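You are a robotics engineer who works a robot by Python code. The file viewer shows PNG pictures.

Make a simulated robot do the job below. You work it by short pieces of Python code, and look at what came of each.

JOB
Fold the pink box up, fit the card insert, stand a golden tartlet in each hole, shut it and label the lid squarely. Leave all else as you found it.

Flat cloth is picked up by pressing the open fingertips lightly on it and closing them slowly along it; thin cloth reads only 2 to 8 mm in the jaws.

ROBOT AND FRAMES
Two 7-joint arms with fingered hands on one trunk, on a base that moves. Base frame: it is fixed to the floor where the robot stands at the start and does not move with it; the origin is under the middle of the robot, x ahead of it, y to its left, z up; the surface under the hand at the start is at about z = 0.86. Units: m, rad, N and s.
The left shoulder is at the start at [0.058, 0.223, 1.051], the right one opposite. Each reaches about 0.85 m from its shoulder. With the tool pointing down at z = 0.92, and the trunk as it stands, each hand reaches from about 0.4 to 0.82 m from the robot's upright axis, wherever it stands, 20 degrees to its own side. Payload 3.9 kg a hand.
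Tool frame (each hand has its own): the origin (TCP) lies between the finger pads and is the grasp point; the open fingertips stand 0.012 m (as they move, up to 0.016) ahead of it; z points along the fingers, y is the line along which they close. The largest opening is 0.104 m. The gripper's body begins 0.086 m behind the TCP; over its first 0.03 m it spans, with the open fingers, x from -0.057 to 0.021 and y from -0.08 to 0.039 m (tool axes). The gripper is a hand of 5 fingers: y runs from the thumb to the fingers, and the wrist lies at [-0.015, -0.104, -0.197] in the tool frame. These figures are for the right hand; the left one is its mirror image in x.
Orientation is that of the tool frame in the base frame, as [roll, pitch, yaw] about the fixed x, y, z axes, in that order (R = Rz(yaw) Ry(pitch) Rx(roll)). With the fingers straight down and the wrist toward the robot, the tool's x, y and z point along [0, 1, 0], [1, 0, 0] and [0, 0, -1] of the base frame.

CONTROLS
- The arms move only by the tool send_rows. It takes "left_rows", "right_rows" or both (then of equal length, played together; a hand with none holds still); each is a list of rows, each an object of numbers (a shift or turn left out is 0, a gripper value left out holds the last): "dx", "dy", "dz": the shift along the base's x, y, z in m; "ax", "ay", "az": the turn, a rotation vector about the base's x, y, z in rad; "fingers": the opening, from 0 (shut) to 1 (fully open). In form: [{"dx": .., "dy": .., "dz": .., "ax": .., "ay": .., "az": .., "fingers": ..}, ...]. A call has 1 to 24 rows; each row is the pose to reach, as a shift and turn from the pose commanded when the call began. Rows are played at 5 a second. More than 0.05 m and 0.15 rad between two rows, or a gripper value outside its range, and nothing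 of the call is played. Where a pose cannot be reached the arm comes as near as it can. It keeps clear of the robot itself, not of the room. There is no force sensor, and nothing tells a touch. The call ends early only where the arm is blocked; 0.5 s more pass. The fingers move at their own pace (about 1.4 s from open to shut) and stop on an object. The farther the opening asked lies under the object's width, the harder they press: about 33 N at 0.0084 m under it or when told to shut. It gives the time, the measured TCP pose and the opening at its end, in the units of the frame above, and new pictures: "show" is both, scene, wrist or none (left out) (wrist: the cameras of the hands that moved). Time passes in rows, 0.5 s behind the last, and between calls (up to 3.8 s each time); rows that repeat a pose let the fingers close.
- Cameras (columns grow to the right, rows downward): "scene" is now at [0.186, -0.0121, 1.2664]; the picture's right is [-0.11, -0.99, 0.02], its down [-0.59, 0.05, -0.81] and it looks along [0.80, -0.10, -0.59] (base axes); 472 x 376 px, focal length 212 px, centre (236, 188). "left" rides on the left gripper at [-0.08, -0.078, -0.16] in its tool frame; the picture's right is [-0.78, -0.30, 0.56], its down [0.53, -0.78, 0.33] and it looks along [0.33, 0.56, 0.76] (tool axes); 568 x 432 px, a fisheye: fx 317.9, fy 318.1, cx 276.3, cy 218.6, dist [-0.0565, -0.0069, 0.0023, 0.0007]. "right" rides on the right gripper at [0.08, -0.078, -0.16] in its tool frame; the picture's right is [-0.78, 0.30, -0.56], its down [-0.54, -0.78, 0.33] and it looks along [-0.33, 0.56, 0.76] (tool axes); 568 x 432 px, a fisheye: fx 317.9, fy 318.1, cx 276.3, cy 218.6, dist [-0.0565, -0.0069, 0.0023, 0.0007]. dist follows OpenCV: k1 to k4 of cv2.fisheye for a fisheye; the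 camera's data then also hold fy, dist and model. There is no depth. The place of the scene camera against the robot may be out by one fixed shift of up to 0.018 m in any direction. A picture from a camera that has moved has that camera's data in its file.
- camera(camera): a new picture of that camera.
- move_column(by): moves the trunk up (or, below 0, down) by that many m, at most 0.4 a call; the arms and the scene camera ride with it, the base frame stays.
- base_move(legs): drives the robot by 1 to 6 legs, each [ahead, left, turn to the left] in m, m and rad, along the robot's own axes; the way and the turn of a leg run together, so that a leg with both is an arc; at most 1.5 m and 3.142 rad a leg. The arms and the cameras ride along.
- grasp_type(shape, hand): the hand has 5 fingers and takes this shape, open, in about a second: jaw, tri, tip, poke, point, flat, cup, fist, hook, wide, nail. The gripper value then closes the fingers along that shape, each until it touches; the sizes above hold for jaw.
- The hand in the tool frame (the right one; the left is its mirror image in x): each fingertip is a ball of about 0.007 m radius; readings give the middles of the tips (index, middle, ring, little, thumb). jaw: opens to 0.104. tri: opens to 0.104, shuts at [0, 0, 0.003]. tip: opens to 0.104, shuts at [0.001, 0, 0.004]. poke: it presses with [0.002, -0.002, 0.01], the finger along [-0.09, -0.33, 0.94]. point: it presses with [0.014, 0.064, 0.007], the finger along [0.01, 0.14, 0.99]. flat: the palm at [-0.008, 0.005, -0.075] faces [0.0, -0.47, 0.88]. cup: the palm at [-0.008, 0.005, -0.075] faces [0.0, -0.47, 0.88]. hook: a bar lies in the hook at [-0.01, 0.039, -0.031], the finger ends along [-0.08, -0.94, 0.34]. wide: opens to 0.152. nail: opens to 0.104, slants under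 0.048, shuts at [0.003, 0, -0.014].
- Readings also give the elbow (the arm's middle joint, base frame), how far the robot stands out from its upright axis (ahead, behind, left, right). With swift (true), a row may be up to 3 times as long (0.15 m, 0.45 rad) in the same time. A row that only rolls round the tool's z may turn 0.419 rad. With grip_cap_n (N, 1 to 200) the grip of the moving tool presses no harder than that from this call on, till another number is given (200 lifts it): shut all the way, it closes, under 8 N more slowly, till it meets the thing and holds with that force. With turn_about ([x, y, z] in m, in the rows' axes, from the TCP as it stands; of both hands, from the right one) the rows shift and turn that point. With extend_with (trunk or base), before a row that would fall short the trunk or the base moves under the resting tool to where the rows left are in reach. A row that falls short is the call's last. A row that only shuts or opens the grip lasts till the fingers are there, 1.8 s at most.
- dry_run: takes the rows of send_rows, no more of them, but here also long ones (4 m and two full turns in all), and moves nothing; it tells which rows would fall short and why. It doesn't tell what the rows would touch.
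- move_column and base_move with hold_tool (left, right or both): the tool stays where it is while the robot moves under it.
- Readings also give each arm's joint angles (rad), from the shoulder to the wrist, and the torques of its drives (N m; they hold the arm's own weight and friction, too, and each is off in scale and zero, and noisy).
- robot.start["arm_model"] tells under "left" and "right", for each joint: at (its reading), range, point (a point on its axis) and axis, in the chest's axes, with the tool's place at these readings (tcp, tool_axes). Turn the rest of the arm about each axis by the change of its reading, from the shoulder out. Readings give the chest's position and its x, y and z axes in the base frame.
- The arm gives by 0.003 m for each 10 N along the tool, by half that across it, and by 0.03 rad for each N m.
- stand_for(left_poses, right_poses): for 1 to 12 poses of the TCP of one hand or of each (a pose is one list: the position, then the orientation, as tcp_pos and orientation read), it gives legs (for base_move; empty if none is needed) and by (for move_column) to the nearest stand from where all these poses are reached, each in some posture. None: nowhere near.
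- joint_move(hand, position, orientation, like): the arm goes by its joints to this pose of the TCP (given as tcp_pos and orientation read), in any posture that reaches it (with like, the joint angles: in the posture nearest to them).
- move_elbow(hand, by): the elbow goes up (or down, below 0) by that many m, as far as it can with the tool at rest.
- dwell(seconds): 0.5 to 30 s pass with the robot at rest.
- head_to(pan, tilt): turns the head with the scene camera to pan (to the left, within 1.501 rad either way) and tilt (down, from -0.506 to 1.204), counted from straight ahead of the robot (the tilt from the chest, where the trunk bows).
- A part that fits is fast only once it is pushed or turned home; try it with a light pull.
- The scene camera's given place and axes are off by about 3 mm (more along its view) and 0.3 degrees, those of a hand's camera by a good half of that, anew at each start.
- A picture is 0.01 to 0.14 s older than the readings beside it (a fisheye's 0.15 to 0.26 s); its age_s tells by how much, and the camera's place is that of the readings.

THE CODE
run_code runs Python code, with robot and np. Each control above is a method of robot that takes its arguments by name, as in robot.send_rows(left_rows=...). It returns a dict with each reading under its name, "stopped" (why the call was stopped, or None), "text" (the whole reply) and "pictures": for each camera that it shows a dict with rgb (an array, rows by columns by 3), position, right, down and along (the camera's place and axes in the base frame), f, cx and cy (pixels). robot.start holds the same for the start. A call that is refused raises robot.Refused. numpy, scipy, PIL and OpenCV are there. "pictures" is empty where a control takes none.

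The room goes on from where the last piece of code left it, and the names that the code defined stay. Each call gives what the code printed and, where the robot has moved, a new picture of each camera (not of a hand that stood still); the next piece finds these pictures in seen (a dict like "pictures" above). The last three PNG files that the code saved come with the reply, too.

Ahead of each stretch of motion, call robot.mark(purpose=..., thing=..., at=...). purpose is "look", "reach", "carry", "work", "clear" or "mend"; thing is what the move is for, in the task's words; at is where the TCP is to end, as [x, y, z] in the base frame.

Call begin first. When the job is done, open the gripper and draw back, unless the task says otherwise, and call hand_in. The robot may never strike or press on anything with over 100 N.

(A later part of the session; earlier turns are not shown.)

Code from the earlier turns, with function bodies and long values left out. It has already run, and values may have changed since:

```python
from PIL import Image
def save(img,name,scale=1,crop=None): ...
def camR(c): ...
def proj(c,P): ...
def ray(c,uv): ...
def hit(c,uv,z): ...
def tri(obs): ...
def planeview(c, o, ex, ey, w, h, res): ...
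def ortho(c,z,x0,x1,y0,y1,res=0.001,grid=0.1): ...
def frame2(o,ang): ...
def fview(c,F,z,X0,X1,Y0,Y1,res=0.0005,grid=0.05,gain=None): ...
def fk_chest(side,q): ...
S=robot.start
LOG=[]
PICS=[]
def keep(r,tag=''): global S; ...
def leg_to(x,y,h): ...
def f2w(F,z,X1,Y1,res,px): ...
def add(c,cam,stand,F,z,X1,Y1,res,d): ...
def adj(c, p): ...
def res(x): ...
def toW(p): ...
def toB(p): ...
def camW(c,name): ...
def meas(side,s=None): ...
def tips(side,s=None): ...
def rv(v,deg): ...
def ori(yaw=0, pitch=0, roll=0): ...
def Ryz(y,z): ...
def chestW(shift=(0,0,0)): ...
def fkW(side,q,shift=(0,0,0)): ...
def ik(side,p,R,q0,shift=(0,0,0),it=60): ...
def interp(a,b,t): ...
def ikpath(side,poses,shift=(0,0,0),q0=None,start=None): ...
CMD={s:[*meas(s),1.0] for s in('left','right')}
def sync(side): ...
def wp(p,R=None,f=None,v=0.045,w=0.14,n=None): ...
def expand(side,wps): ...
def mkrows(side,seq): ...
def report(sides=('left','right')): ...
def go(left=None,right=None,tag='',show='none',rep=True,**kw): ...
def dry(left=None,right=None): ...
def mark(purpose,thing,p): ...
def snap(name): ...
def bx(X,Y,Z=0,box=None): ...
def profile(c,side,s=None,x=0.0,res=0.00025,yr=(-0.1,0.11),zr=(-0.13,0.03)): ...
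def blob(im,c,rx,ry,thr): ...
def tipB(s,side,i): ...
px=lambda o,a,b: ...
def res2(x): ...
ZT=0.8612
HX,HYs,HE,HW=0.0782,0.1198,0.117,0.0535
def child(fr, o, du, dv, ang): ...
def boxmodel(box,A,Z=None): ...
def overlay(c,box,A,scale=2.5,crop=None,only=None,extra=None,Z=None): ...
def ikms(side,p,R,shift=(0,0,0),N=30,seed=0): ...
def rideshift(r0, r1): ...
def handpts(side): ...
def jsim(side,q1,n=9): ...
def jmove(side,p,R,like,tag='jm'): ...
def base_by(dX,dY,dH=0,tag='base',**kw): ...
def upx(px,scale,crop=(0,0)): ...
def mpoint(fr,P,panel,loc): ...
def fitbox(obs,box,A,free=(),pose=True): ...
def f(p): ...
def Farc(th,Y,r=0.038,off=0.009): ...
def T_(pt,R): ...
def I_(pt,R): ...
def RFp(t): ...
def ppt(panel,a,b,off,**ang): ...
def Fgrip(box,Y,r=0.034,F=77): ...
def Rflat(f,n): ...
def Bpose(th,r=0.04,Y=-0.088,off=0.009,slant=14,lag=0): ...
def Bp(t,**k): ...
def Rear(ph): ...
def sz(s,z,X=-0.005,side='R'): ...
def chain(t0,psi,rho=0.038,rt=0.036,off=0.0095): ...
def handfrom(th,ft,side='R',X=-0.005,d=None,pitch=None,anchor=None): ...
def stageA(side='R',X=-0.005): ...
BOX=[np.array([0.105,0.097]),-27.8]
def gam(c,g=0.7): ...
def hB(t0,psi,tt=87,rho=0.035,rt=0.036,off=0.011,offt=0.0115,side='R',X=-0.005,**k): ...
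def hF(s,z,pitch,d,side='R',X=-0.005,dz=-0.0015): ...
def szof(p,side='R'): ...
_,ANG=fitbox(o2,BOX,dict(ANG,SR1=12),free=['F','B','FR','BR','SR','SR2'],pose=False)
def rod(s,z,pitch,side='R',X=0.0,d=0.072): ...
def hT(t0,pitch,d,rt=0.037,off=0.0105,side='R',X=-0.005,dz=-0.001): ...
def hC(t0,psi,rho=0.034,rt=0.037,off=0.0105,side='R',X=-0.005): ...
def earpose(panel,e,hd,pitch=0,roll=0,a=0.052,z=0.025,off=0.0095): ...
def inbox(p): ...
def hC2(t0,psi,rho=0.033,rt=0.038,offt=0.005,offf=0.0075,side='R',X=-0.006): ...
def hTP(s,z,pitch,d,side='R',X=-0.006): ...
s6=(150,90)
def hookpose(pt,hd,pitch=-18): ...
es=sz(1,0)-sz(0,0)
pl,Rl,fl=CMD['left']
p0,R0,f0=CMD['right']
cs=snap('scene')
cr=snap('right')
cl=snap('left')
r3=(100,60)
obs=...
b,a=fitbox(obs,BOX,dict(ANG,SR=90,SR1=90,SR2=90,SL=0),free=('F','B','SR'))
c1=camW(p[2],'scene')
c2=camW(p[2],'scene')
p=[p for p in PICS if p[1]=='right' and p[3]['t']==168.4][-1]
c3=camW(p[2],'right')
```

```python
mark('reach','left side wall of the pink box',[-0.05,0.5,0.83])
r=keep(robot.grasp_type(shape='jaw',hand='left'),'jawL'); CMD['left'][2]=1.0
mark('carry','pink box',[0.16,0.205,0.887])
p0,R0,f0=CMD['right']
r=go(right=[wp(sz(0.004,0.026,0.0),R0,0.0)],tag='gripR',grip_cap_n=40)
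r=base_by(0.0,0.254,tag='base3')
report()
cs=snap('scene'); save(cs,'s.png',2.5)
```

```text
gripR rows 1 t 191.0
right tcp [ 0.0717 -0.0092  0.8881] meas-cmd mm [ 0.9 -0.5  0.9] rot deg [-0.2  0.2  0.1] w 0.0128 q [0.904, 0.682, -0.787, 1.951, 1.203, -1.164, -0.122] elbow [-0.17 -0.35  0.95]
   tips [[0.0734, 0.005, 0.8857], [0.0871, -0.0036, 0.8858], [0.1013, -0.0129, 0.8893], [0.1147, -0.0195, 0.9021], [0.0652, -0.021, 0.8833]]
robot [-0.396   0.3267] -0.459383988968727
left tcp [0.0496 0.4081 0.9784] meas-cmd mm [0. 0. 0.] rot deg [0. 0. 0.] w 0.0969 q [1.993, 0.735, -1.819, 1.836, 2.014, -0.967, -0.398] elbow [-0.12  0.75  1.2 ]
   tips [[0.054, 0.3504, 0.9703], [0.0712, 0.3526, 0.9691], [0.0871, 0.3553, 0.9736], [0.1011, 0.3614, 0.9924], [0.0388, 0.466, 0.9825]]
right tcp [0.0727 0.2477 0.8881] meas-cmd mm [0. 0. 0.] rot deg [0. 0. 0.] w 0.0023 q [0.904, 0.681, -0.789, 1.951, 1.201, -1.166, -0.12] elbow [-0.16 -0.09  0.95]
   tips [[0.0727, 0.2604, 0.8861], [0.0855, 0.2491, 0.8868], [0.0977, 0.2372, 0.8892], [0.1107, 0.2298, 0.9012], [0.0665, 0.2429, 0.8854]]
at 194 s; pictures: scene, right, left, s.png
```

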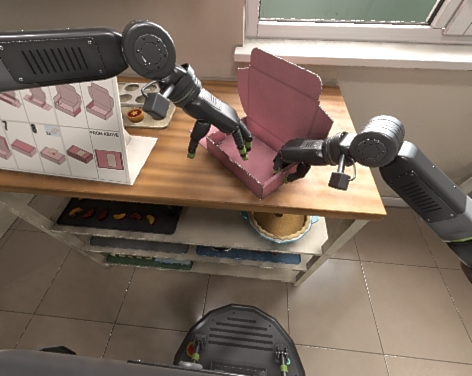

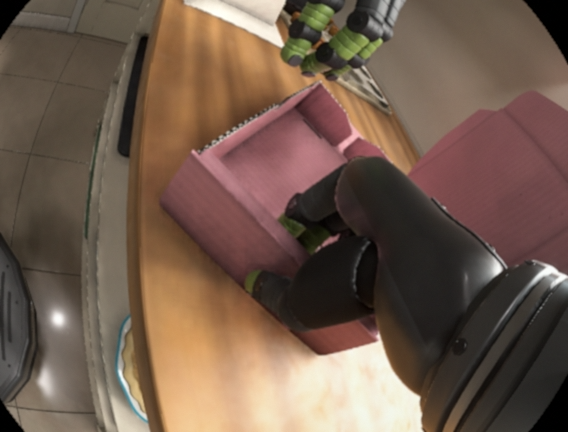

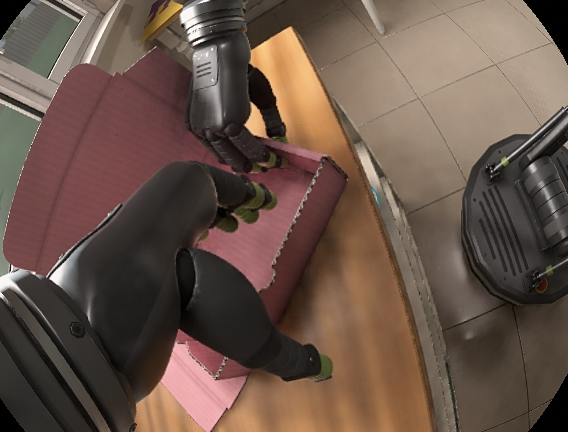

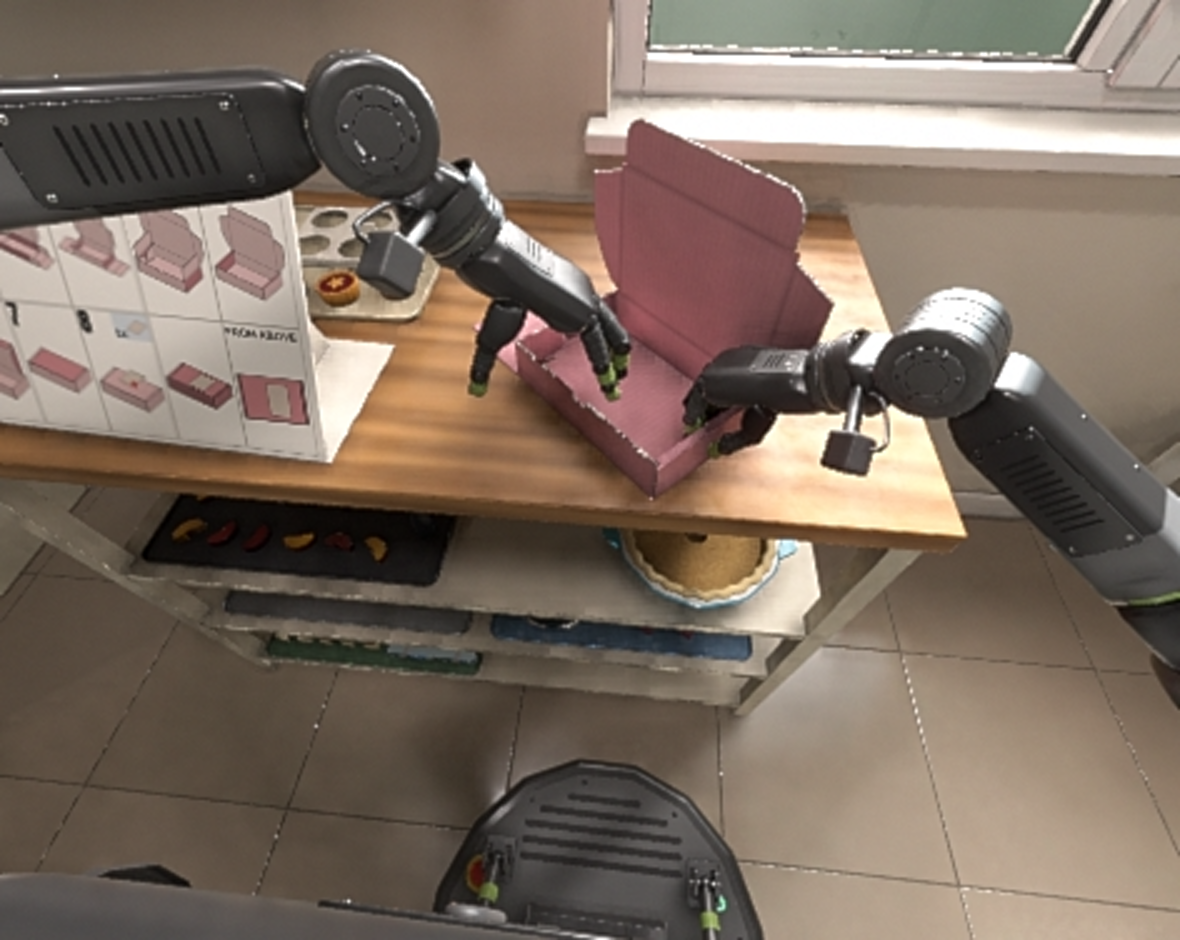

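```python
cr=snap('right'); cl=snap('left')
obs=[(cs,'F',(HW,HE),upx((517,345),2.5)),(cs,'F',(HW,-HE),upx((656,464),2.5)),(cs,'F',(0,-HE),upx((652,497),2.5)),(cs,'B',(HW,HE),upx((615,293),2.5)),
(cl,'F',(HW,-HE),(326,158)),(cl,'F',(0,-HE),(348,179)),(cl,'F',(HW,HE),(216,378)),(cl,'SL2',1,(209,431)),
(cr,'SR',(0,-0.079),(160,203)),(cr,'SR',(0,0.079),(319,354)),(cr,'F',(HW,HE),(318,84)),(cr,'SR',(0.0543,-0.079),(193,152))]
b,a=fitbox(obs,[np.array([0.15,0.33]),-45],ANG,free=('F','B'))
BOX[0],BOX[1]=b[0],float(b[1]); ANG.update({k:float(v) for k,v in a.items()})
Image.fromarray(overlay(cs,b,a,5,(170,30,360,220))).save('o.png'); Image.fromarray(overlay(gam(cl,0.6),b,a,6,(220,110,380,230),only=['SR2','slot3','F'])).save('o2.png')
print(szof(tips('right')), szof(meas('right')[0]))
print(hit(cs,upx((966,536),2.5),ZT), hit(cs,upx((331,461),2.5),ZT+0.003), hit(cs,upx((393,345),2.5),ZT+0.003))
T=[np.array([0.088,0.31]),32]
pr=bx(0,-HYs+0.005,0.027,T)
ikpath('right',[(pr*0.5+0.5*CMD['right'][0],ori(100,2)),(pr,ori(135,-3))])
```

```text
fit [array([0.1559, 0.3289]), np.float64(-45.348304588124435)] {'F': 88.1, 'B': 96.6} res [2.4 1.4 0.3 1.7 1.2 2.4 2.2 1.6 1.5 2.5 5.7 0.6]
[[-0.0098  0.0125  0.0249]
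 [ 0.0073  0.0136  0.0256]
 [ 0.0243  0.0139  0.028 ]
 [ 0.0387  0.018   0.04  ]
 [-0.0017 -0.0043  0.0242]] [-0.0007  0.0036  0.0269]
[ 0.0002 -0.005   0.8612] [0.0334 0.6453 0.8642] [0.2206 0.6357 0.8642]
right err 0.000 margin 0.47 q [ 1.17  0.49 -0.88  1.38  1.63 -1.54 -1.  ] elbow [-0.1  -0.04  1.  ] wrist [0.14 0.12 1.08]
right err 0.000 margin 0.29 q [ 1.56  0.29 -1.47  0.82  2.03 -1.71 -1.8 ] elbow [-0.05  0.02  1.09] wrist [0.23 0.16 1.09]
at 196 s; pictures: o.png, o2.png
```

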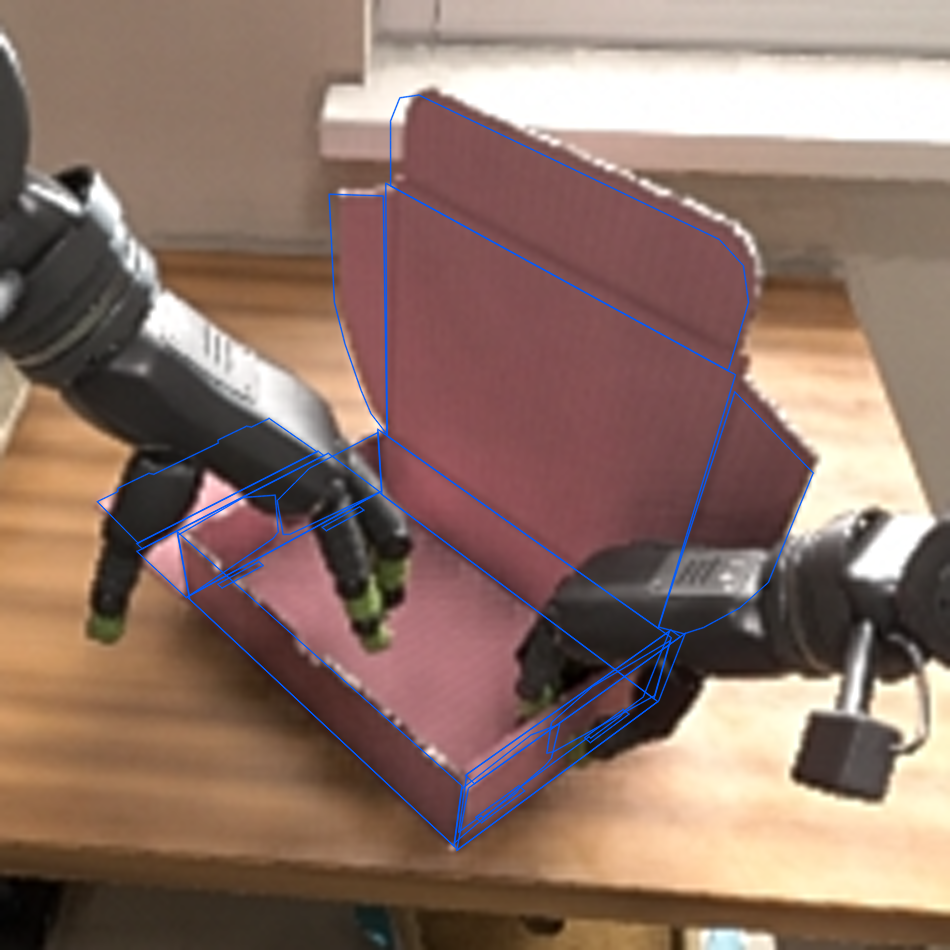

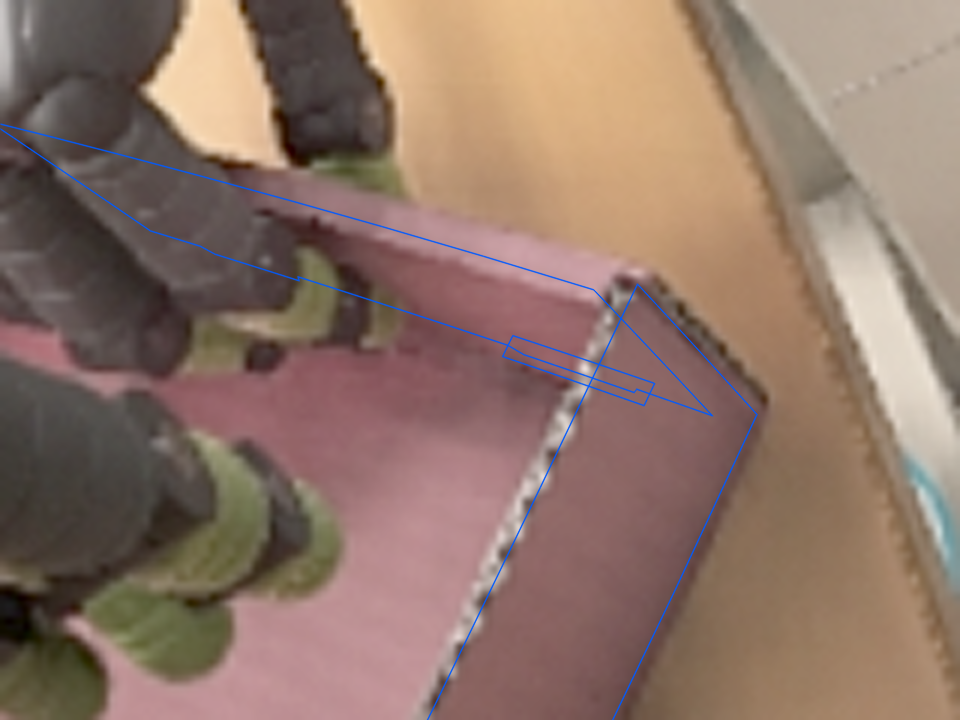

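```python
Bsave=[BOX[0].copy(),BOX[1]]; BOX[0],BOX[1]=T[0],T[1]
DL_=0.06
def fpose(t,psi,pitch,X=-0.005,rho=0.038,off=0.009,d=DL_):
    ft=chain(t,psi,rho=rho,off=off)[1]; return handfrom(np.zeros(2),ft,'L',X,d=d,pitch=pitch,anchor='f')
pre=hF(-0.145,-0.018,66,DL_,'L',X=-0.028)
Lpre=[wp([-0.03,0.47,0.99],ori(-66,15),0.8),wp([-0.11,0.55,0.93],ori(-60,45),0.55),pre]
sweep=[hF(-0.10,-0.014,66,DL_,'L',X=-0.026)]+[fpose(t,p,pi,X) for t,p,pi,X in((10,5,66,-0.024),(25,12,66,-0.018),(40,20,66,-0.012),(55,27,66,-0.008),(70,34,66,-0.005),(85,42,60,-0.005),(90,60,50,-0.005),(90,80,41,-0.005))]
BOX[0],BOX[1]=Bsave
for w in Lpre+sweep:
    d=w['f']*0.105+0.0135; R=w['R']
    print(w['p'].round(3),'thumb',(w['p']-R[:,1]*d/2).round(3),'wrist',(w['p']+R@[0.015,-0.104,-0.197]).round(3),'cam',(w['p']+R@[-0.08,-0.078,-0.16]).round(3))
ikpath('left',[(w['p'],w['R']) for w in Lpre+sweep[::2]])
Rr=[wp(pr*0.45+0.55*CMD['right'][0]+[0.01,0,0],ori(98,3),0.0),wp(pr,ori(135,-3),0.0)]
dry(left=Lpre+sweep); dry(right=Rr)
```

```text
[-0.03  0.47  0.99] thumb [-0.049  0.513  0.977] wrist [-0.078  0.614  1.153] cam [-0.151  0.544  1.124]
[-0.11  0.55  0.93] thumb [-0.123  0.572  0.905] wrist [-0.203  0.742  0.996] cam [-0.263  0.656  0.988]
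[-0.084  0.533  0.816] thumb [-0.091  0.543  0.788] wrist [-0.189  0.729  0.801] cam [-0.246  0.641  0.81 ]
[-0.059  0.496  0.82 ] thumb [-0.065  0.506  0.792] wrist [-0.164  0.692  0.805] cam [-0.221  0.604  0.814]
[-0.056  0.496  0.848] thumb [-0.063  0.506  0.821] wrist [-0.161  0.692  0.833] cam [-0.218  0.604  0.842]
[-0.047  0.492  0.878] thumb [-0.053  0.502  0.851] wrist [-0.152  0.688  0.863] cam [-0.209  0.6    0.872]
[-0.032  0.48   0.904] thumb [-0.039  0.49   0.877] wrist [-0.137  0.676  0.889] cam [-0.194  0.588  0.898]
[-0.016  0.461  0.923] thumb [-0.022  0.471  0.896] wrist [-0.121  0.657  0.908] cam [-0.178  0.569  0.917]
[0.002 0.438 0.933] thumb [-0.004  0.448  0.905] wrist [-0.103  0.634  0.918] cam [-0.16   0.546  0.926]
[0.017 0.413 0.934] thumb [0.009 0.426 0.908] wrist [-0.088  0.61   0.942] cam [-0.144  0.522  0.946]
[0.025 0.401 0.928] thumb [0.015 0.417 0.905] wrist [-0.077  0.593  0.975] cam [-0.134  0.505  0.971]
[0.028 0.396 0.92 ] thumb [0.016 0.415 0.9  ] wrist [-0.069  0.58   1.   ] cam [-0.126  0.493  0.989]
left err 0.000 margin 0.21 q [ 2.    1.3  -1.84  2.31  1.88 -0.67 -0.25] elbow [-0.26  0.86  1.15] wrist [-0.08  0.61  1.15]
left err 0.000 margin 0.09 q [ 2.12  2.09 -2.4   2.35  2.62 -0.65 -1.59] elbow [-0.49  0.84  1.04] wrist [-0.2   0.74  1.  ]
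left err 0.167 margin 0.00 q [ 2.66  2.57 -2.57  1.95  2.44 -1.1  -1.84] elbow [-0.49  0.74  0.89] wrist [-0.2   0.82  0.9 ]
left err 0.217 margin 0.00 q [ 2.7   2.57 -2.57  2.03  2.39 -0.96 -1.81] elbow [-0.48  0.74  0.88] wrist [-0.19  0.8   0.92]
left err 0.213 margin 0.00 q [ 2.73  2.57 -2.57  2.15  2.37 -0.86 -1.66] elbow [-0.47  0.74  0.88] wrist [-0.18  0.78  0.95]
left err 0.260 margin 0.00 q [ 2.75  2.29 -2.57  2.31  2.66 -0.5  -1.85] elbow [-0.44  0.8   0.93] wrist [-0.16  0.74  1.04]
left err 0.371 margin 0.00 q [ 2.88  2.1  -2.57  2.51  2.75 -0.13 -1.95] elbow [-0.4   0.84  0.97] wrist [-0.17  0.69  1.11]
left err 0.392 margin 0.00 q [ 1.82  1.05 -2.24  2.21  1.96  0.31 -0.59] elbow [-0.18  0.82  1.14] wrist [-0.07  0.58  1.  ]
every row is in reach
left fingertips at the last pose, as now bent (base frame): [[0.633, -0.013, 0.956], [0.649, -0.018, 0.956], [0.666, -0.018, 0.959], [0.684, -0.008, 0.972], [0.655, 0.074, 0.881]]
every row is in reach
right fingertips at the last pose, as now bent (base frame): [[0.605, -0.176, 0.883], [0.622, -0.179, 0.884], [0.638, -0.181, 0.89], [0.653, -0.179, 0.901], [0.609, -0.195, 0.886]]
at 198 s; pictures: scene
```

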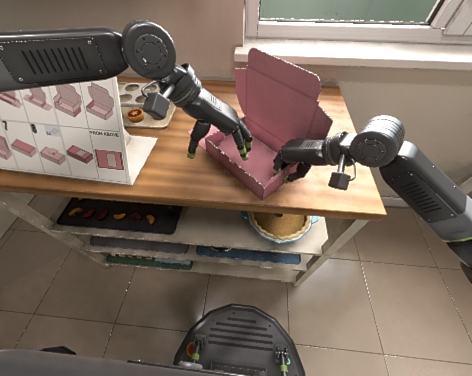

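```python
qg,e,m,pts=ik('left',pre['p'],pre['R'],[0.3,0.4,-0.1,1.7,2.0,-1.0,-1.4]); print(qg.round(2),e,m,pts[3])
q0=np.array(S['left_joint angles'])
for t in np.linspace(0,1,9):
    p,R,pts,_=fkW('left',q0+(qg-q0)*t,(0,0,0)); print(p.round(3),'tipF',(p+R@[0,0.06,0]).round(3),'elbow',pts[3].round(2),'wrist',pts[5].round(2))
ikpath('left',[(w['p'],w['R']) for w in sweep[::2]]+[(bx(-0.005,0.115,0.03,T),ori(-58,5))],q0=qg)
```

```text
[-0.4   0.37  0.31  1.87  2.31 -1.21 -1.75] 8.694600769728975e-07 0.5541811450468885 [-0.4839  0.6718  0.8442]
[0.047 0.409 0.979] tipF [0.058 0.351 0.974] elbow [-0.12  0.75  1.2 ] wrist [0.05 0.5  1.18]
[0.008 0.352 0.96 ] tipF [0.005 0.292 0.965] elbow [-0.09  0.74  1.13] wrist [0.04 0.47 1.15]
[-0.025  0.311  0.957] tipF [-0.037  0.256  0.976] elbow [-0.09  0.73  1.06] wrist [0.04 0.46 1.11]
[-0.043  0.292  0.962] tipF [-0.057  0.244  0.995] elbow [-0.12  0.72  0.98] wrist [0.04 0.47 1.07]
[-0.045  0.297  0.964] tipF [-0.057  0.258  1.009] elbow [-0.16  0.71  0.92] wrist [0.03 0.5  1.02]
[-0.036  0.325  0.952] tipF [-0.043  0.296  1.004] elbow [-0.23  0.7   0.86] wrist [0.02 0.54 0.96]
[-0.03   0.377  0.92 ] tipF [-0.031  0.355  0.975] elbow [-0.31  0.69  0.83] wrist [-0.02  0.6   0.9 ]
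[-0.042  0.448  0.87 ] tipF [-0.037  0.428  0.926] elbow [-0.39  0.68  0.82] wrist [-0.09  0.66  0.84]
[-0.084  0.533  0.816] tipF [-0.071  0.512  0.871] elbow [-0.48  0.67  0.84] wrist [-0.19  0.73  0.8 ]
left err 0.000 margin 0.56 q [-0.32  0.34  0.21  1.89  2.23 -1.11 -1.72] elbow [-0.46  0.66  0.83] wrist [-0.16  0.69  0.8 ]
left err 0.000 margin 0.46 q [-0.3   0.4   0.22  2.05  2.21 -0.99 -1.55] elbow [-0.45  0.68  0.84] wrist [-0.15  0.69  0.86]
left err 0.000 margin 0.38 q [-0.16  0.46  0.11  2.13  2.1  -0.82 -1.36] elbow [-0.41  0.7   0.83] wrist [-0.12  0.66  0.91]
left err 0.000 margin 0.35 q [ 0.04  0.56 -0.13  2.16  1.82 -0.62 -1.07] elbow [-0.35  0.72  0.84] wrist [-0.09  0.61  0.94]
left err 0.000 margin 0.30 q [ 0.3   0.71 -0.35  2.21  1.27 -0.72 -0.39] elbow [-0.29  0.76  0.88] wrist [-0.07  0.58  1.  ]
left err 0.000 margin 0.29 q [ 0.77  0.63 -0.63  2.14  1.06 -1.41  0.02] elbow [-0.18  0.73  0.92] wrist [-0.03  0.52  1.08]
at 198 s; pictures: none, as the robot has not moved
```

```python
Lpre=[wp([-0.02,0.45,0.975],ori(-68,22),0.8),wp([-0.10,0.53,0.905],ori(-60,52),0.5)]
mark('carry','pink box',pr)
r=go(left=Lpre,right=[wp(*CMD['right'])]+Rr,tag='turn3',grip_cap_n=22)
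cs=snap('scene'); cr=snap('right'); cl=snap('left')
Image.fromarray(overlay(cs,T,ANG,4,(110,20,340,240))).save('s.png'); save(gam(cr,0.7),'r.png',2); save(gam(cl,0.7),'l.png',2)
```

```text
turn3 rows 11 t 202.5
left tcp [-0.0797  0.5113  0.9252] meas-cmd mm [ 20.3 -18.7  20.2] rot deg [ 7.2  3.2 -2.1] w 0.0513 q [2.143, 1.812, -2.513, 2.358, 2.88, -0.424, -1.826] elbow [-0.4   0.87  1.08]
   tips [[-0.0731, 0.4848, 0.9455], [-0.0573, 0.4926, 0.9459], [-0.0443, 0.5017, 0.949], [-0.0341, 0.5162, 0.9595], [-0.0903, 0.5312, 0.8992]]
right tcp [0.13   0.2252 0.8877] meas-cmd mm [-18.9  12.6  -0.5] rot deg [  3.3   1.6 -22. ] w 0.0026 q [1.251, 0.389, -0.894, 1.166, 1.658, -1.691, -1.281] elbow [-0.08 -0.01  1.01]
   tips [[0.1233, 0.2308, 0.8844], [0.1379, 0.236, 0.8841], [0.1537, 0.2412, 0.8897], [0.1681, 0.2451, 0.9007], [0.1371, 0.2166, 0.8842]]
at 203 s; pictures: scene, right, left, s.png, r.png, l.png
```

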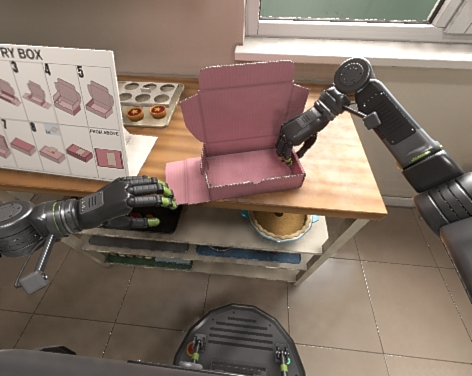

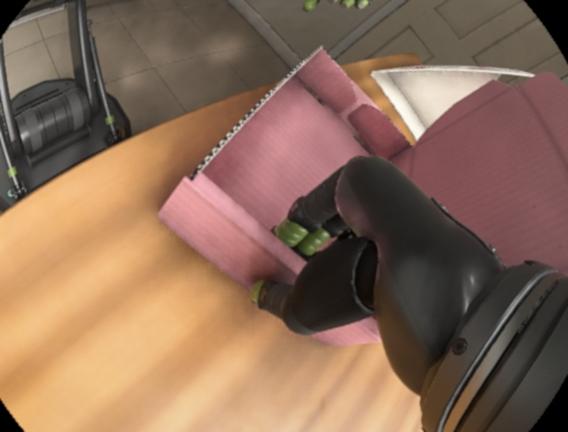

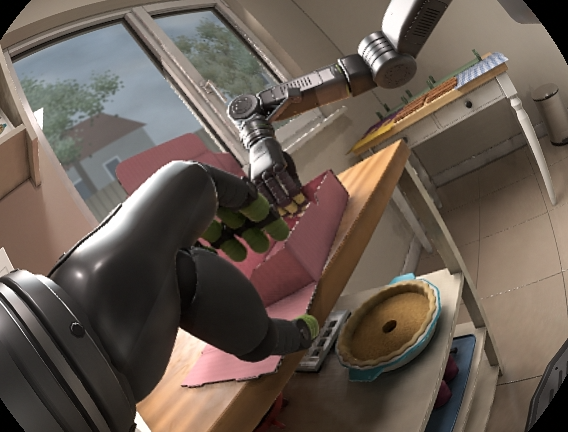

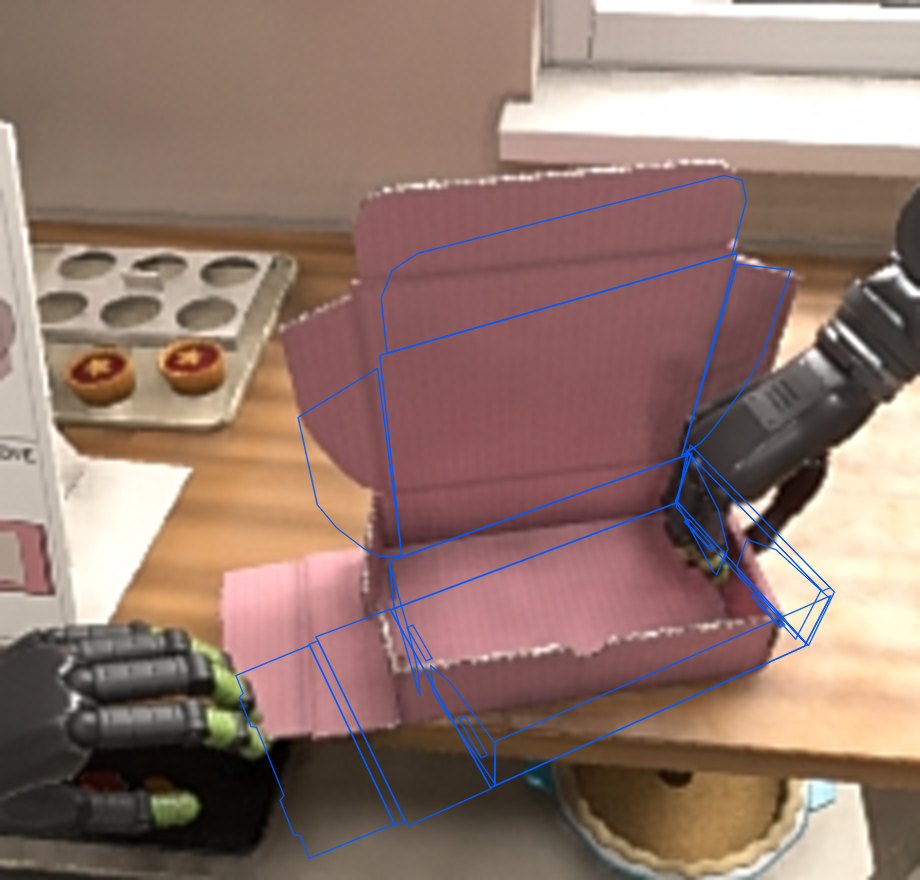

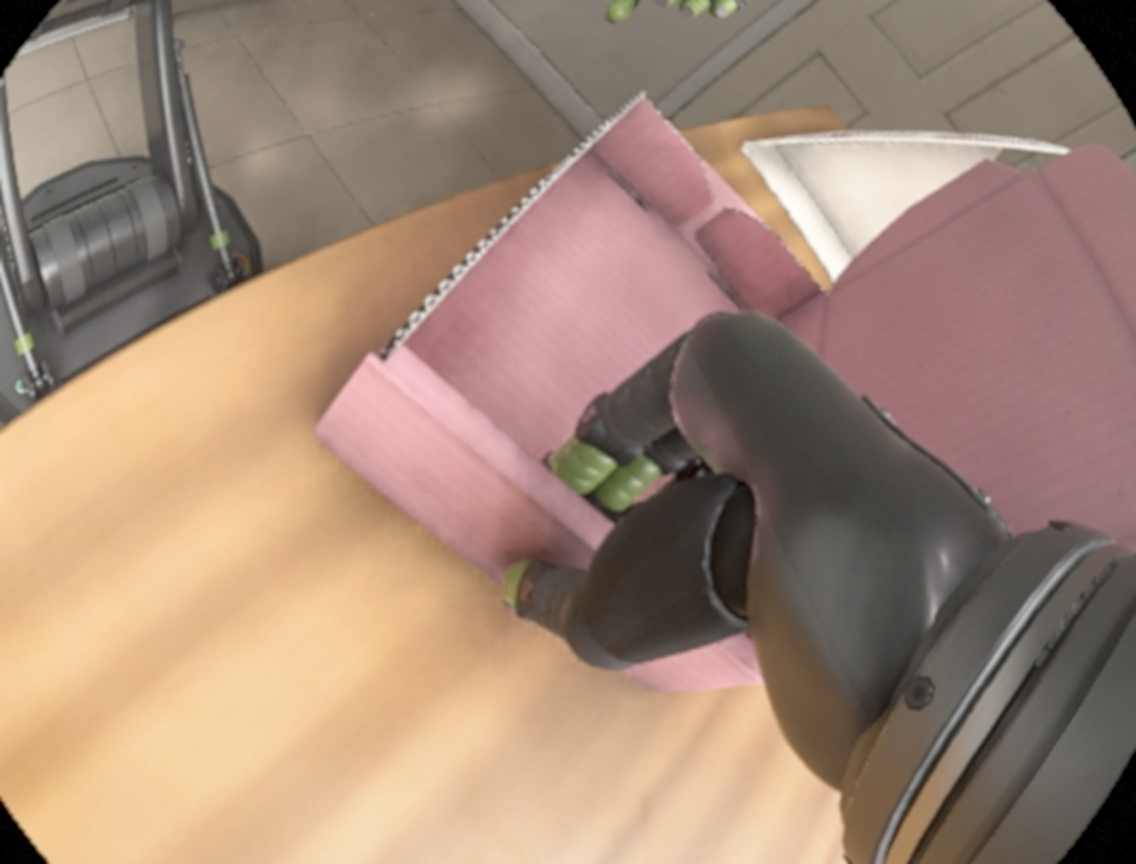

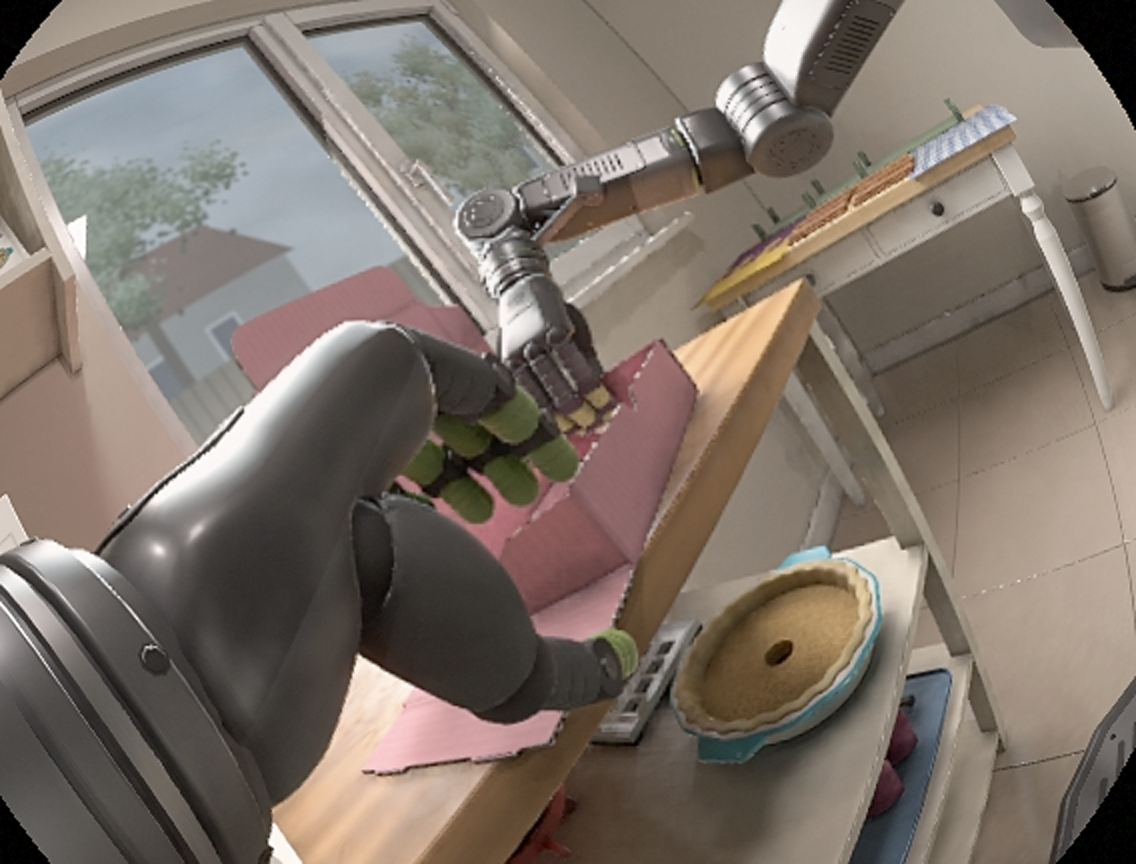

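```python
print([l for l in r['text'].split('\n') if not l.startswith(('left_','right_'))])
print(set(r.keys())-set(LOG[0][1].keys()))
for s_ in('left','right'): 
    f=CMD[s_][2]; sync(s_); CMD[s_][2]=f
CMD['left'][2]=0.5
q0=np.array(S['left_joint angles'])
def jpath(side,q0,q1,n=9):
    for t in np.linspace(0,1,n):
        p,R,pts,_=fkW(side,q0+(q1-q0)*t,(0,0,0)); H=p+handpts(side)@R.T
        i=np.argmax(H[:,0]); print('%.2f'%t,p.round(2),'maxX pt',H[i].round(2),'minz',H[:,2].min().round(2),'elbow',pts[3].round(2),'wrist',pts[5].round(2))
for pp,pi in(([-0.12,0.56,0.87],62),([-0.10,0.55,0.92],55)):
    qg,e,m,pts=ik('left',np.array(pp),ori(-58,pi),[0.0,0.5,-0.1,2.0,2.0,-1.0,-1.4]); print(qg.round(2),e,m)
    jpath('left',q0,qg)
```

```text
['t: 202.5', 'left hand out of reach, approached as far as the arm can: row 8 (row 8: joint 3, 5 at its end (1 is at the shoulder); short by 0.034 m and 0.14 rad)', "left joints allow a turn about the tool's z of: [0.0, -0.349]", "right joints allow a turn about the tool's z of: [4.189, -1.571]", 'trunk travel left (down, up): [-0.242, 0.15]', 'robot x, y, heading: [0.2918, 0.2702, -0.762]', 'stands out: [0.64, 0.399, 0.619, 0.412]', 'chest position: [0.2877, 0.2733, 1.1236]', 'chest axes: [[0.722, -0.6866, -0.0851], [0.6891, 0.7247, -0.0011], [0.0624, -0.0578, 0.9964]]', 'head pan, tilt: [0.099, 0.848]']
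{"left joints allow a turn about the tool's z of", 'pictures', "right joints allow a turn about the tool's z of", 'text', 'left hand out of reach, approached as far as the arm can'}
[-0.58  0.47  0.48  2.08  2.38 -1.15 -1.63] 5.048615368574667e-05 0.4294120358160236
0.00 [-0.08  0.51  0.93] maxX pt [-0.03  0.51  0.98] minz 0.88 elbow [-0.41  0.87  1.07] wrist [-0.17  0.71  1.  ]
0.12 [-0.09  0.5   0.92] maxX pt [-0.04  0.48  0.98] minz 0.88 elbow [-0.37  0.88  1.11] wrist [-0.14  0.7   1.02]
0.25 [-0.1   0.46  0.92] maxX pt [-0.06  0.47  1.01] minz 0.89 elbow [-0.31  0.87  1.11] wrist [-0.11  0.67  1.02]
0.38 [-0.12  0.42  0.93] maxX pt [-0.08  0.43  1.02] minz 0.89 elbow [-0.27  0.86  1.07] wrist [-0.09  0.63  1.01]
0.50 [-0.12  0.38  0.95] maxX pt [-0.07  0.6   1.  ] minz 0.9 elbow [-0.25  0.84  1.01] wrist [-0.07  0.6   1.  ]
0.62 [-0.12  0.37  0.96] maxX pt [-0.07  0.59  0.98] minz 0.91 elbow [-0.28  0.81  0.94] wrist [-0.07  0.59  0.98]
0.75 [-0.1   0.4   0.96] maxX pt [-0.07  0.45  1.04] minz 0.91 elbow [-0.34  0.78  0.89] wrist [-0.09  0.62  0.95]
0.88 [-0.09  0.46  0.93] maxX pt [-0.05  0.47  0.99] minz 0.87 elbow [-0.42  0.75  0.87] wrist [-0.13  0.68  0.9 ]
1.00 [-0.12  0.56  0.87] maxX pt [-0.08  0.57  0.93] minz 0.82 elbow [-0.52  0.71  0.88] wrist [-0.23  0.76  0.87]
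[-0.55  0.6   0.54  2.26  2.25 -0.98 -1.33] 1.7615003846878504e-05 0.25344112123933016
0.00 [-0.08  0.51  0.93] maxX pt [-0.03  0.51  0.98] minz 0.88 elbow [-0.41  0.87  1.07] wrist [-0.17  0.71  1.  ]
0.12 [-0.09  0.5   0.93] maxX pt [-0.04  0.48  0.98] minz 0.89 elbow [-0.37  0.88  1.11] wrist [-0.14  0.7   1.02]
0.25 [-0.1   0.46  0.93] maxX pt [-0.06  0.43  0.98] minz 0.89 elbow [-0.32  0.87  1.11] wrist [-0.12  0.66  1.03]
0.38 [-0.12  0.42  0.94] maxX pt [-0.08  0.43  1.03] minz 0.9 elbow [-0.28  0.86  1.08] wrist [-0.1   0.63  1.03]
0.50 [-0.13  0.39  0.96] maxX pt [-0.09  0.6   1.02] minz 0.92 elbow [-0.27  0.85  1.03] wrist [-0.09  0.6   1.02]
0.62 [-0.12  0.38  0.98] maxX pt [-0.09  0.4   1.07] minz 0.93 elbow [-0.28  0.83  0.97] wrist [-0.09  0.6   1.02]
0.75 [-0.11  0.4   0.99] maxX pt [-0.07  0.44  1.07] minz 0.93 elbow [-0.33  0.8   0.91] wrist [-0.1   0.62  1.  ]
0.88 [-0.09  0.46  0.97] maxX pt [-0.05  0.46  1.03] minz 0.91 elbow [-0.41  0.77  0.89] wrist [-0.14  0.68  0.97]
1.00 [-0.1   0.55  0.92] maxX pt [-0.05  0.56  0.98] minz 0.87 elbow [-0.5   0.74  0.9 ] wrist [-0.2   0.75  0.95]
at 203 s; pictures: none, as the robot has not moved
```

```python
def go(left=None,right=None,tag='',show='none',rep=True,**kw):
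    seqs={s:expand(s,w) for s,w in(('left',left),('right',right)) if w}
    n=max(len(v) for v in seqs.values())
    for s in seqs: seqs[s]+= [seqs[s][-1]]*(n-len(seqs[s]))
    k=int(np.ceil(n/24)); m=int(np.ceil(n/k))
    for i in range(0,n,m):
        args={s+'_rows':mkrows(s,seqs[s][i:i+m]) for s in seqs}
        r=keep(robot.send_rows(**args,show=show,**kw),tag)
        for s in seqs: CMD[s]=list(seqs[s][i:i+m][-1])
        odd=[l for l in r['text'].split('\n') if not l.startswith(('left_','right_','t:','left joints','right joints','trunk travel','robot x','stands out','chest','head pan'))]
        if odd: print('NOTE',odd)
        if r.get('stopped') or any('out of reach' in l for l in odd):
            report(seqs.keys())
            for s in seqs:
                f=CMD[s][2]; sync(s); CMD[s][2]=f
            raise RuntimeError('stopped')
    if rep: print(tag,'rows',n,'t',S['t']); report(seqs.keys())
    return r
pj=np.array([-0.11,0.56,0.865]); Rj=ori(-58,62)
qg,e,m,pts=ik('left',pj,Rj,[0.0,0.5,-0.1,2.0,2.0,-1.0,-1.4]); print(qg.round(2),m)
mark('mend','left side wall of the pink box',pj)
r=jmove('left',pj,Rj,qg)
mark('carry','pink box',pr)
r=go(right=[wp(pr+[0.003,0,0],ori(131,-2),0.0)],tag='turn4')
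cs=snap('scene'); cr=snap('right'); cl=snap('left')
Image.fromarray(overlay(cs,T,ANG,4,(110,20,340,240))).save('s.png'); save(gam(cr,0.7),'r.png',2); save(gam(cl,0.7),'l.png',2)
```

```text
[-0.54  0.48  0.45  2.05  2.37 -1.14 -1.63] 0.4583567787499834
left tcp [-0.1107  0.5607  0.8661] meas-cmd mm [-0.7  0.7  1.1] rot deg [-0.2 -0.3  0.2] w 0.0513 q [-0.623, 0.614, 0.384, 2.053, 2.529, -1.038, -1.785] elbow [-0.52  0.74  0.91]
   tips [[-0.106, 0.5413, 0.8937], [-0.0909, 0.5503, 0.8941], [-0.079, 0.5611, 0.8963], [-0.0714, 0.5788, 0.9036], [-0.118, 0.5718, 0.8343]]
turn4 rows 3 t 209.4
right tcp [0.1522 0.213  0.8878] meas-cmd mm [ 0.4  0.4 -0.4] rot deg [ 0.2  0.2 -0.1] w 0.0023 q [1.379, 0.243, -0.976, 0.815, 1.632, -1.874, -1.696] elbow [-0.05  0.04  1.05]
   tips [[0.1416, 0.2152, 0.8839], [0.1556, 0.2254, 0.8845], [0.1704, 0.2338, 0.8905], [0.1812, 0.2435, 0.8999], [0.1575, 0.2044, 0.8851]]
at 209 s; pictures: scene, right, left, s.png, r.png, l.png
```

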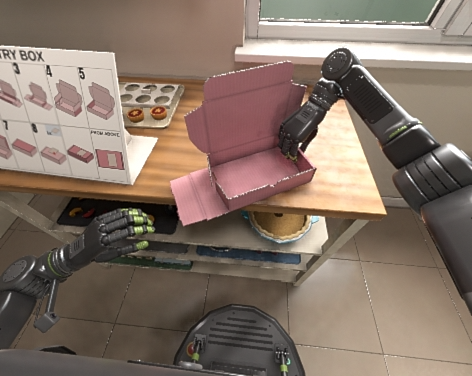

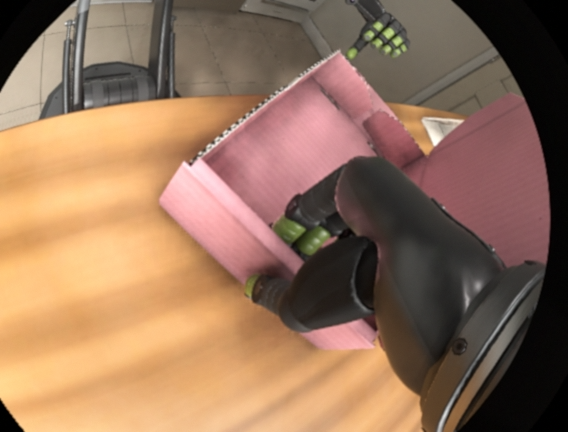

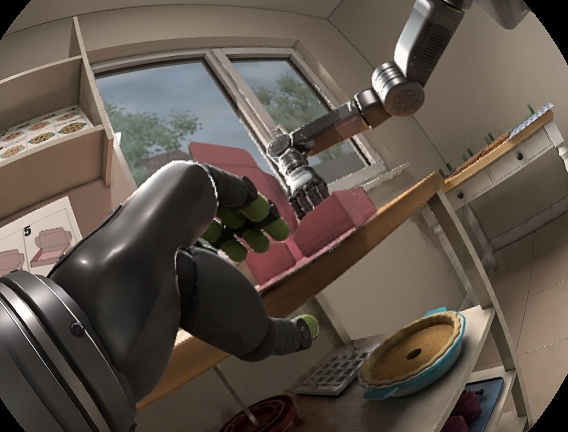

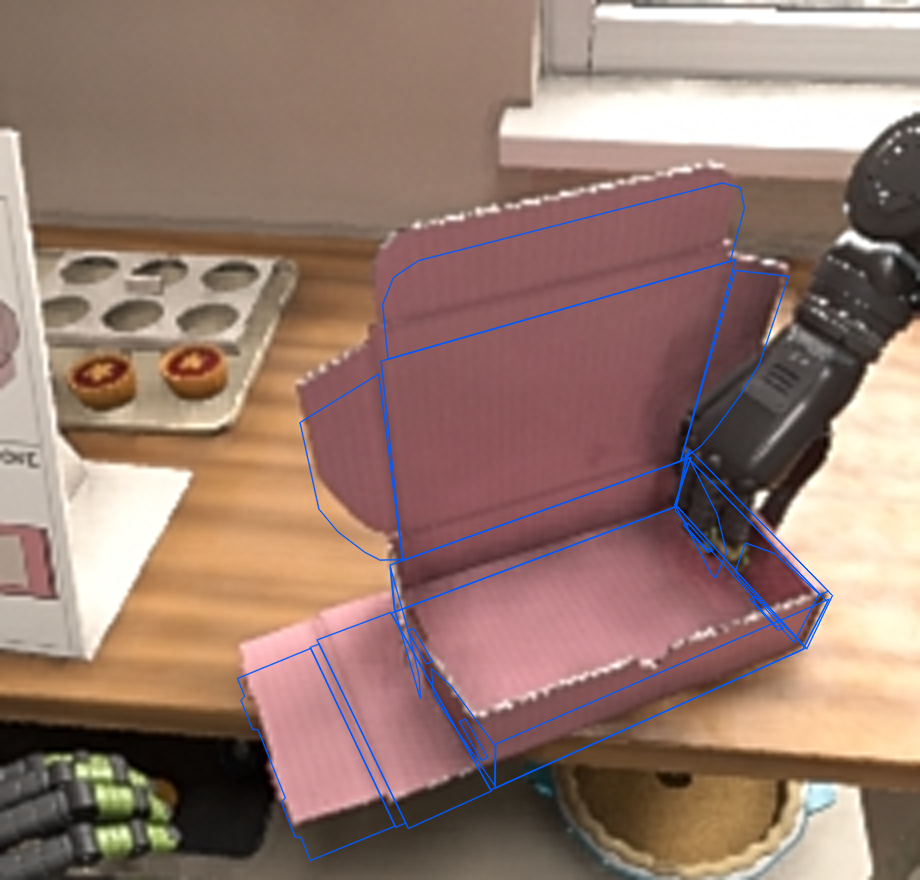

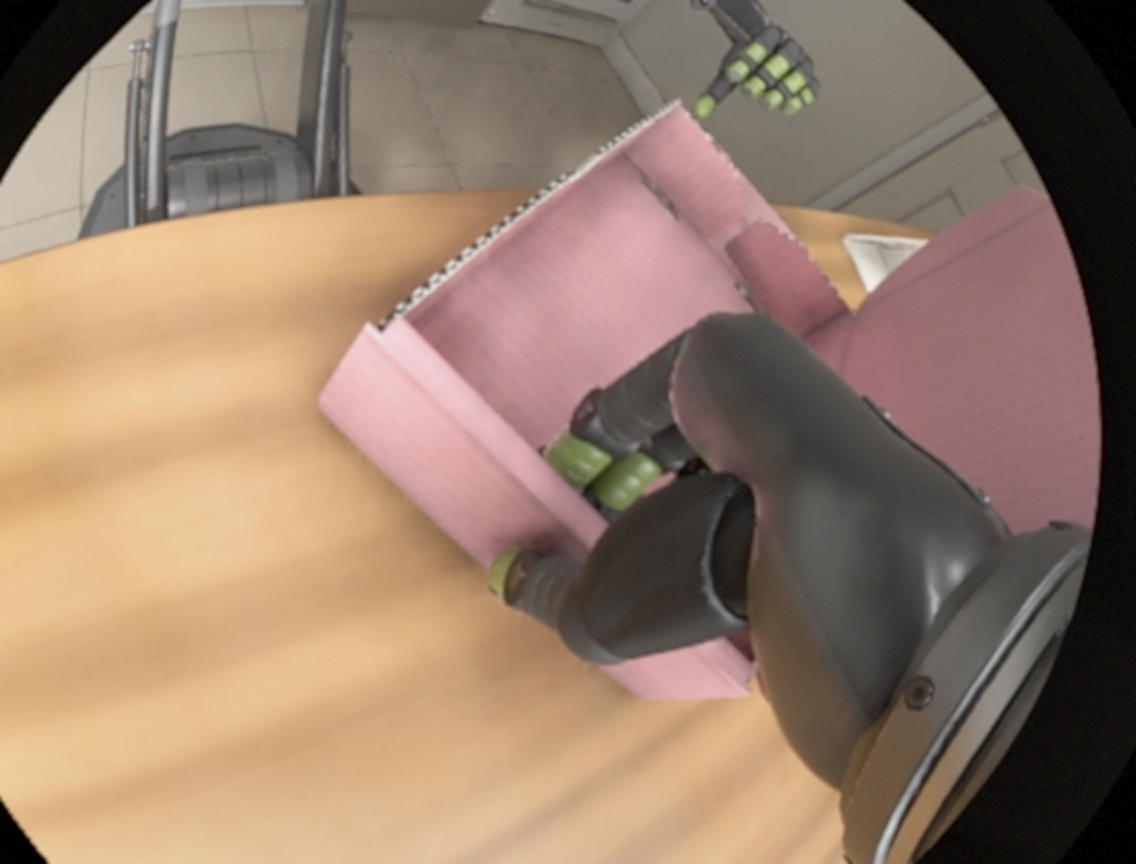

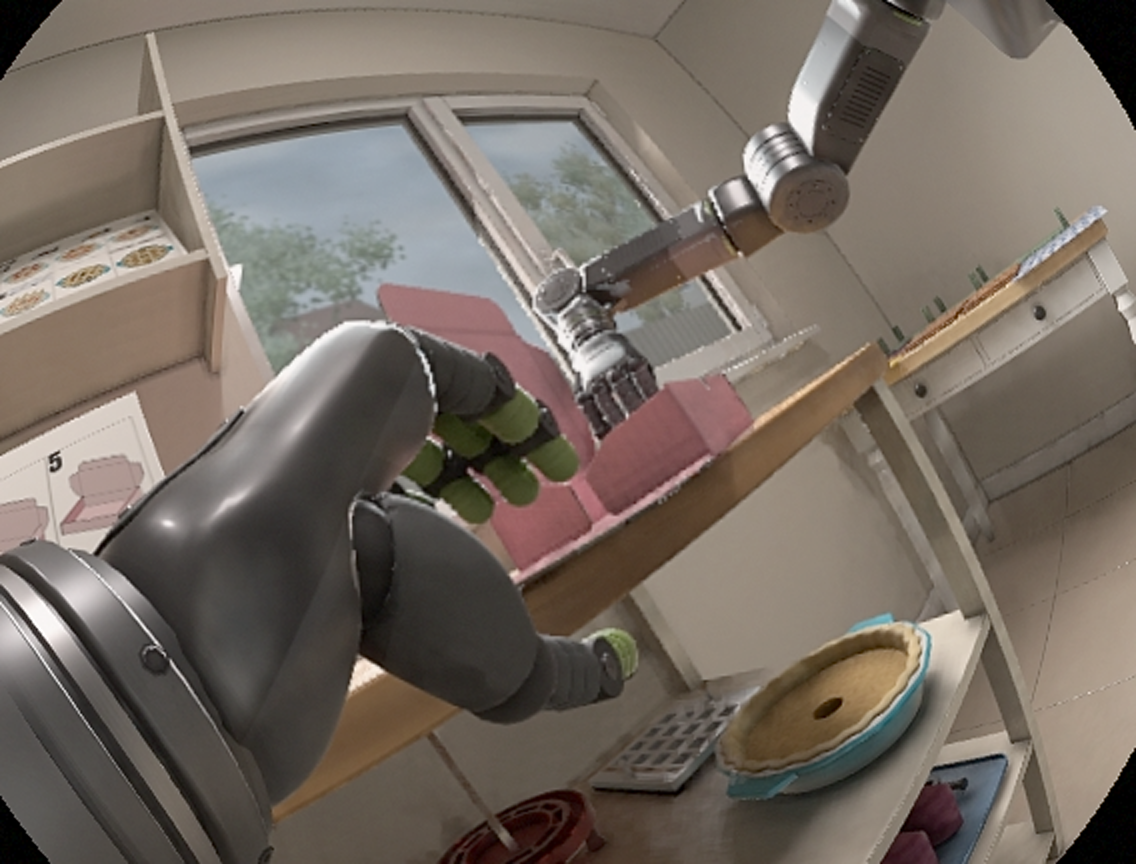

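```python
s4=(110,20)
obs=[(cs,'F',(HW,HE),upx((476,714),4,s4)),(cs,'F',(HW,-HE),upx((823,596),4,s4)),(cs,'B',(HW,HE),upx((392,538),4,s4)),(cs,'SL2',1,upx((294,824),4,s4)),(cs,'SL2',10,upx((241,646),4,s4)),(cs,'F',(0,-HE),upx((803,648),4,s4)),
(cr,'SR',(0,-0.079),upx((318,402),2)),(cr,'SR',(0,0.079),upx((634,697),2)),(cr,'F',(HW,HE),upx((678,102),2)),(cr,'SR',(0.0543,-0.079),upx((366,322),2)),(cr,'B',(HW,HE),upx((853,314),2)),(cr,'FL',2,upx((724,246),2)),
(cl,'F',(HW,HE),upx((666,387),2)),(cl,'F',(0,HE),upx((712,455),2)),(cl,'F',(0,-HE),upx((753,423),2)),(cl,'FL',2,upx((608,513),2)),(cl,'BL',2,upx((591,525),2)),(cs,'L',(0.152,0.1082),upx((371,326),4,s4)),(cs,'L',(0.152,-0.1082),upx((726,243),4,s4))]
b,a=fitbox(obs,T,dict(ANG,B=90),free=('F','B','FL','BL','L'))
BOX[0],BOX[1]=b[0],float(b[1]); ANG.update({k:float(v) for k,v in a.items()})
Image.fromarray(overlay(cs,b,a,4,(110,20,340,240))).save('o.png'); Image.fromarray(overlay(gam(cl,0.7),b,a,5,(220,130,420,320),only=['SL2','SL','FL','BL','F'])).save('o2.png')
print(szof(tips('right')))
for X in(-0.075,-0.04,-0.02,0,0.02): print(X,bx(X,0.2,0)[:2].round(3),bx(X,0.231,0)[:2].round(3))
```

```text
fit [array([0.1012, 0.3138]), np.float64(27.625005295839063)] {'F': 89.8, 'B': 91.2, 'FL': 87.7, 'BL': 77.2, 'L': 0.0} res [0.8 1.2 1.6 2.  1.6 2.  1.1 2.7 3.2 0.5 3.2 5.4 3.2 0.7 1.4 0.9 0.2 1.4 1.4]
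[[-0.0098  0.0137  0.0227]
 [ 0.0072  0.0162  0.0233]
 [ 0.0243  0.0168  0.0293]
 [ 0.0383  0.0204  0.0387]
 [-0.0007 -0.0032  0.0239]]
-0.075 [-0.058  0.456] [-0.072  0.484]
-0.04 [-0.027  0.472] [-0.041  0.5  ]
-0.02 [-0.009  0.482] [-0.024  0.509]
0 [0.008 0.491] [-0.006  0.518]
0.02 [0.026 0.5  ] [0.012 0.528]
at 209 s; pictures: o.png, o2.png
```

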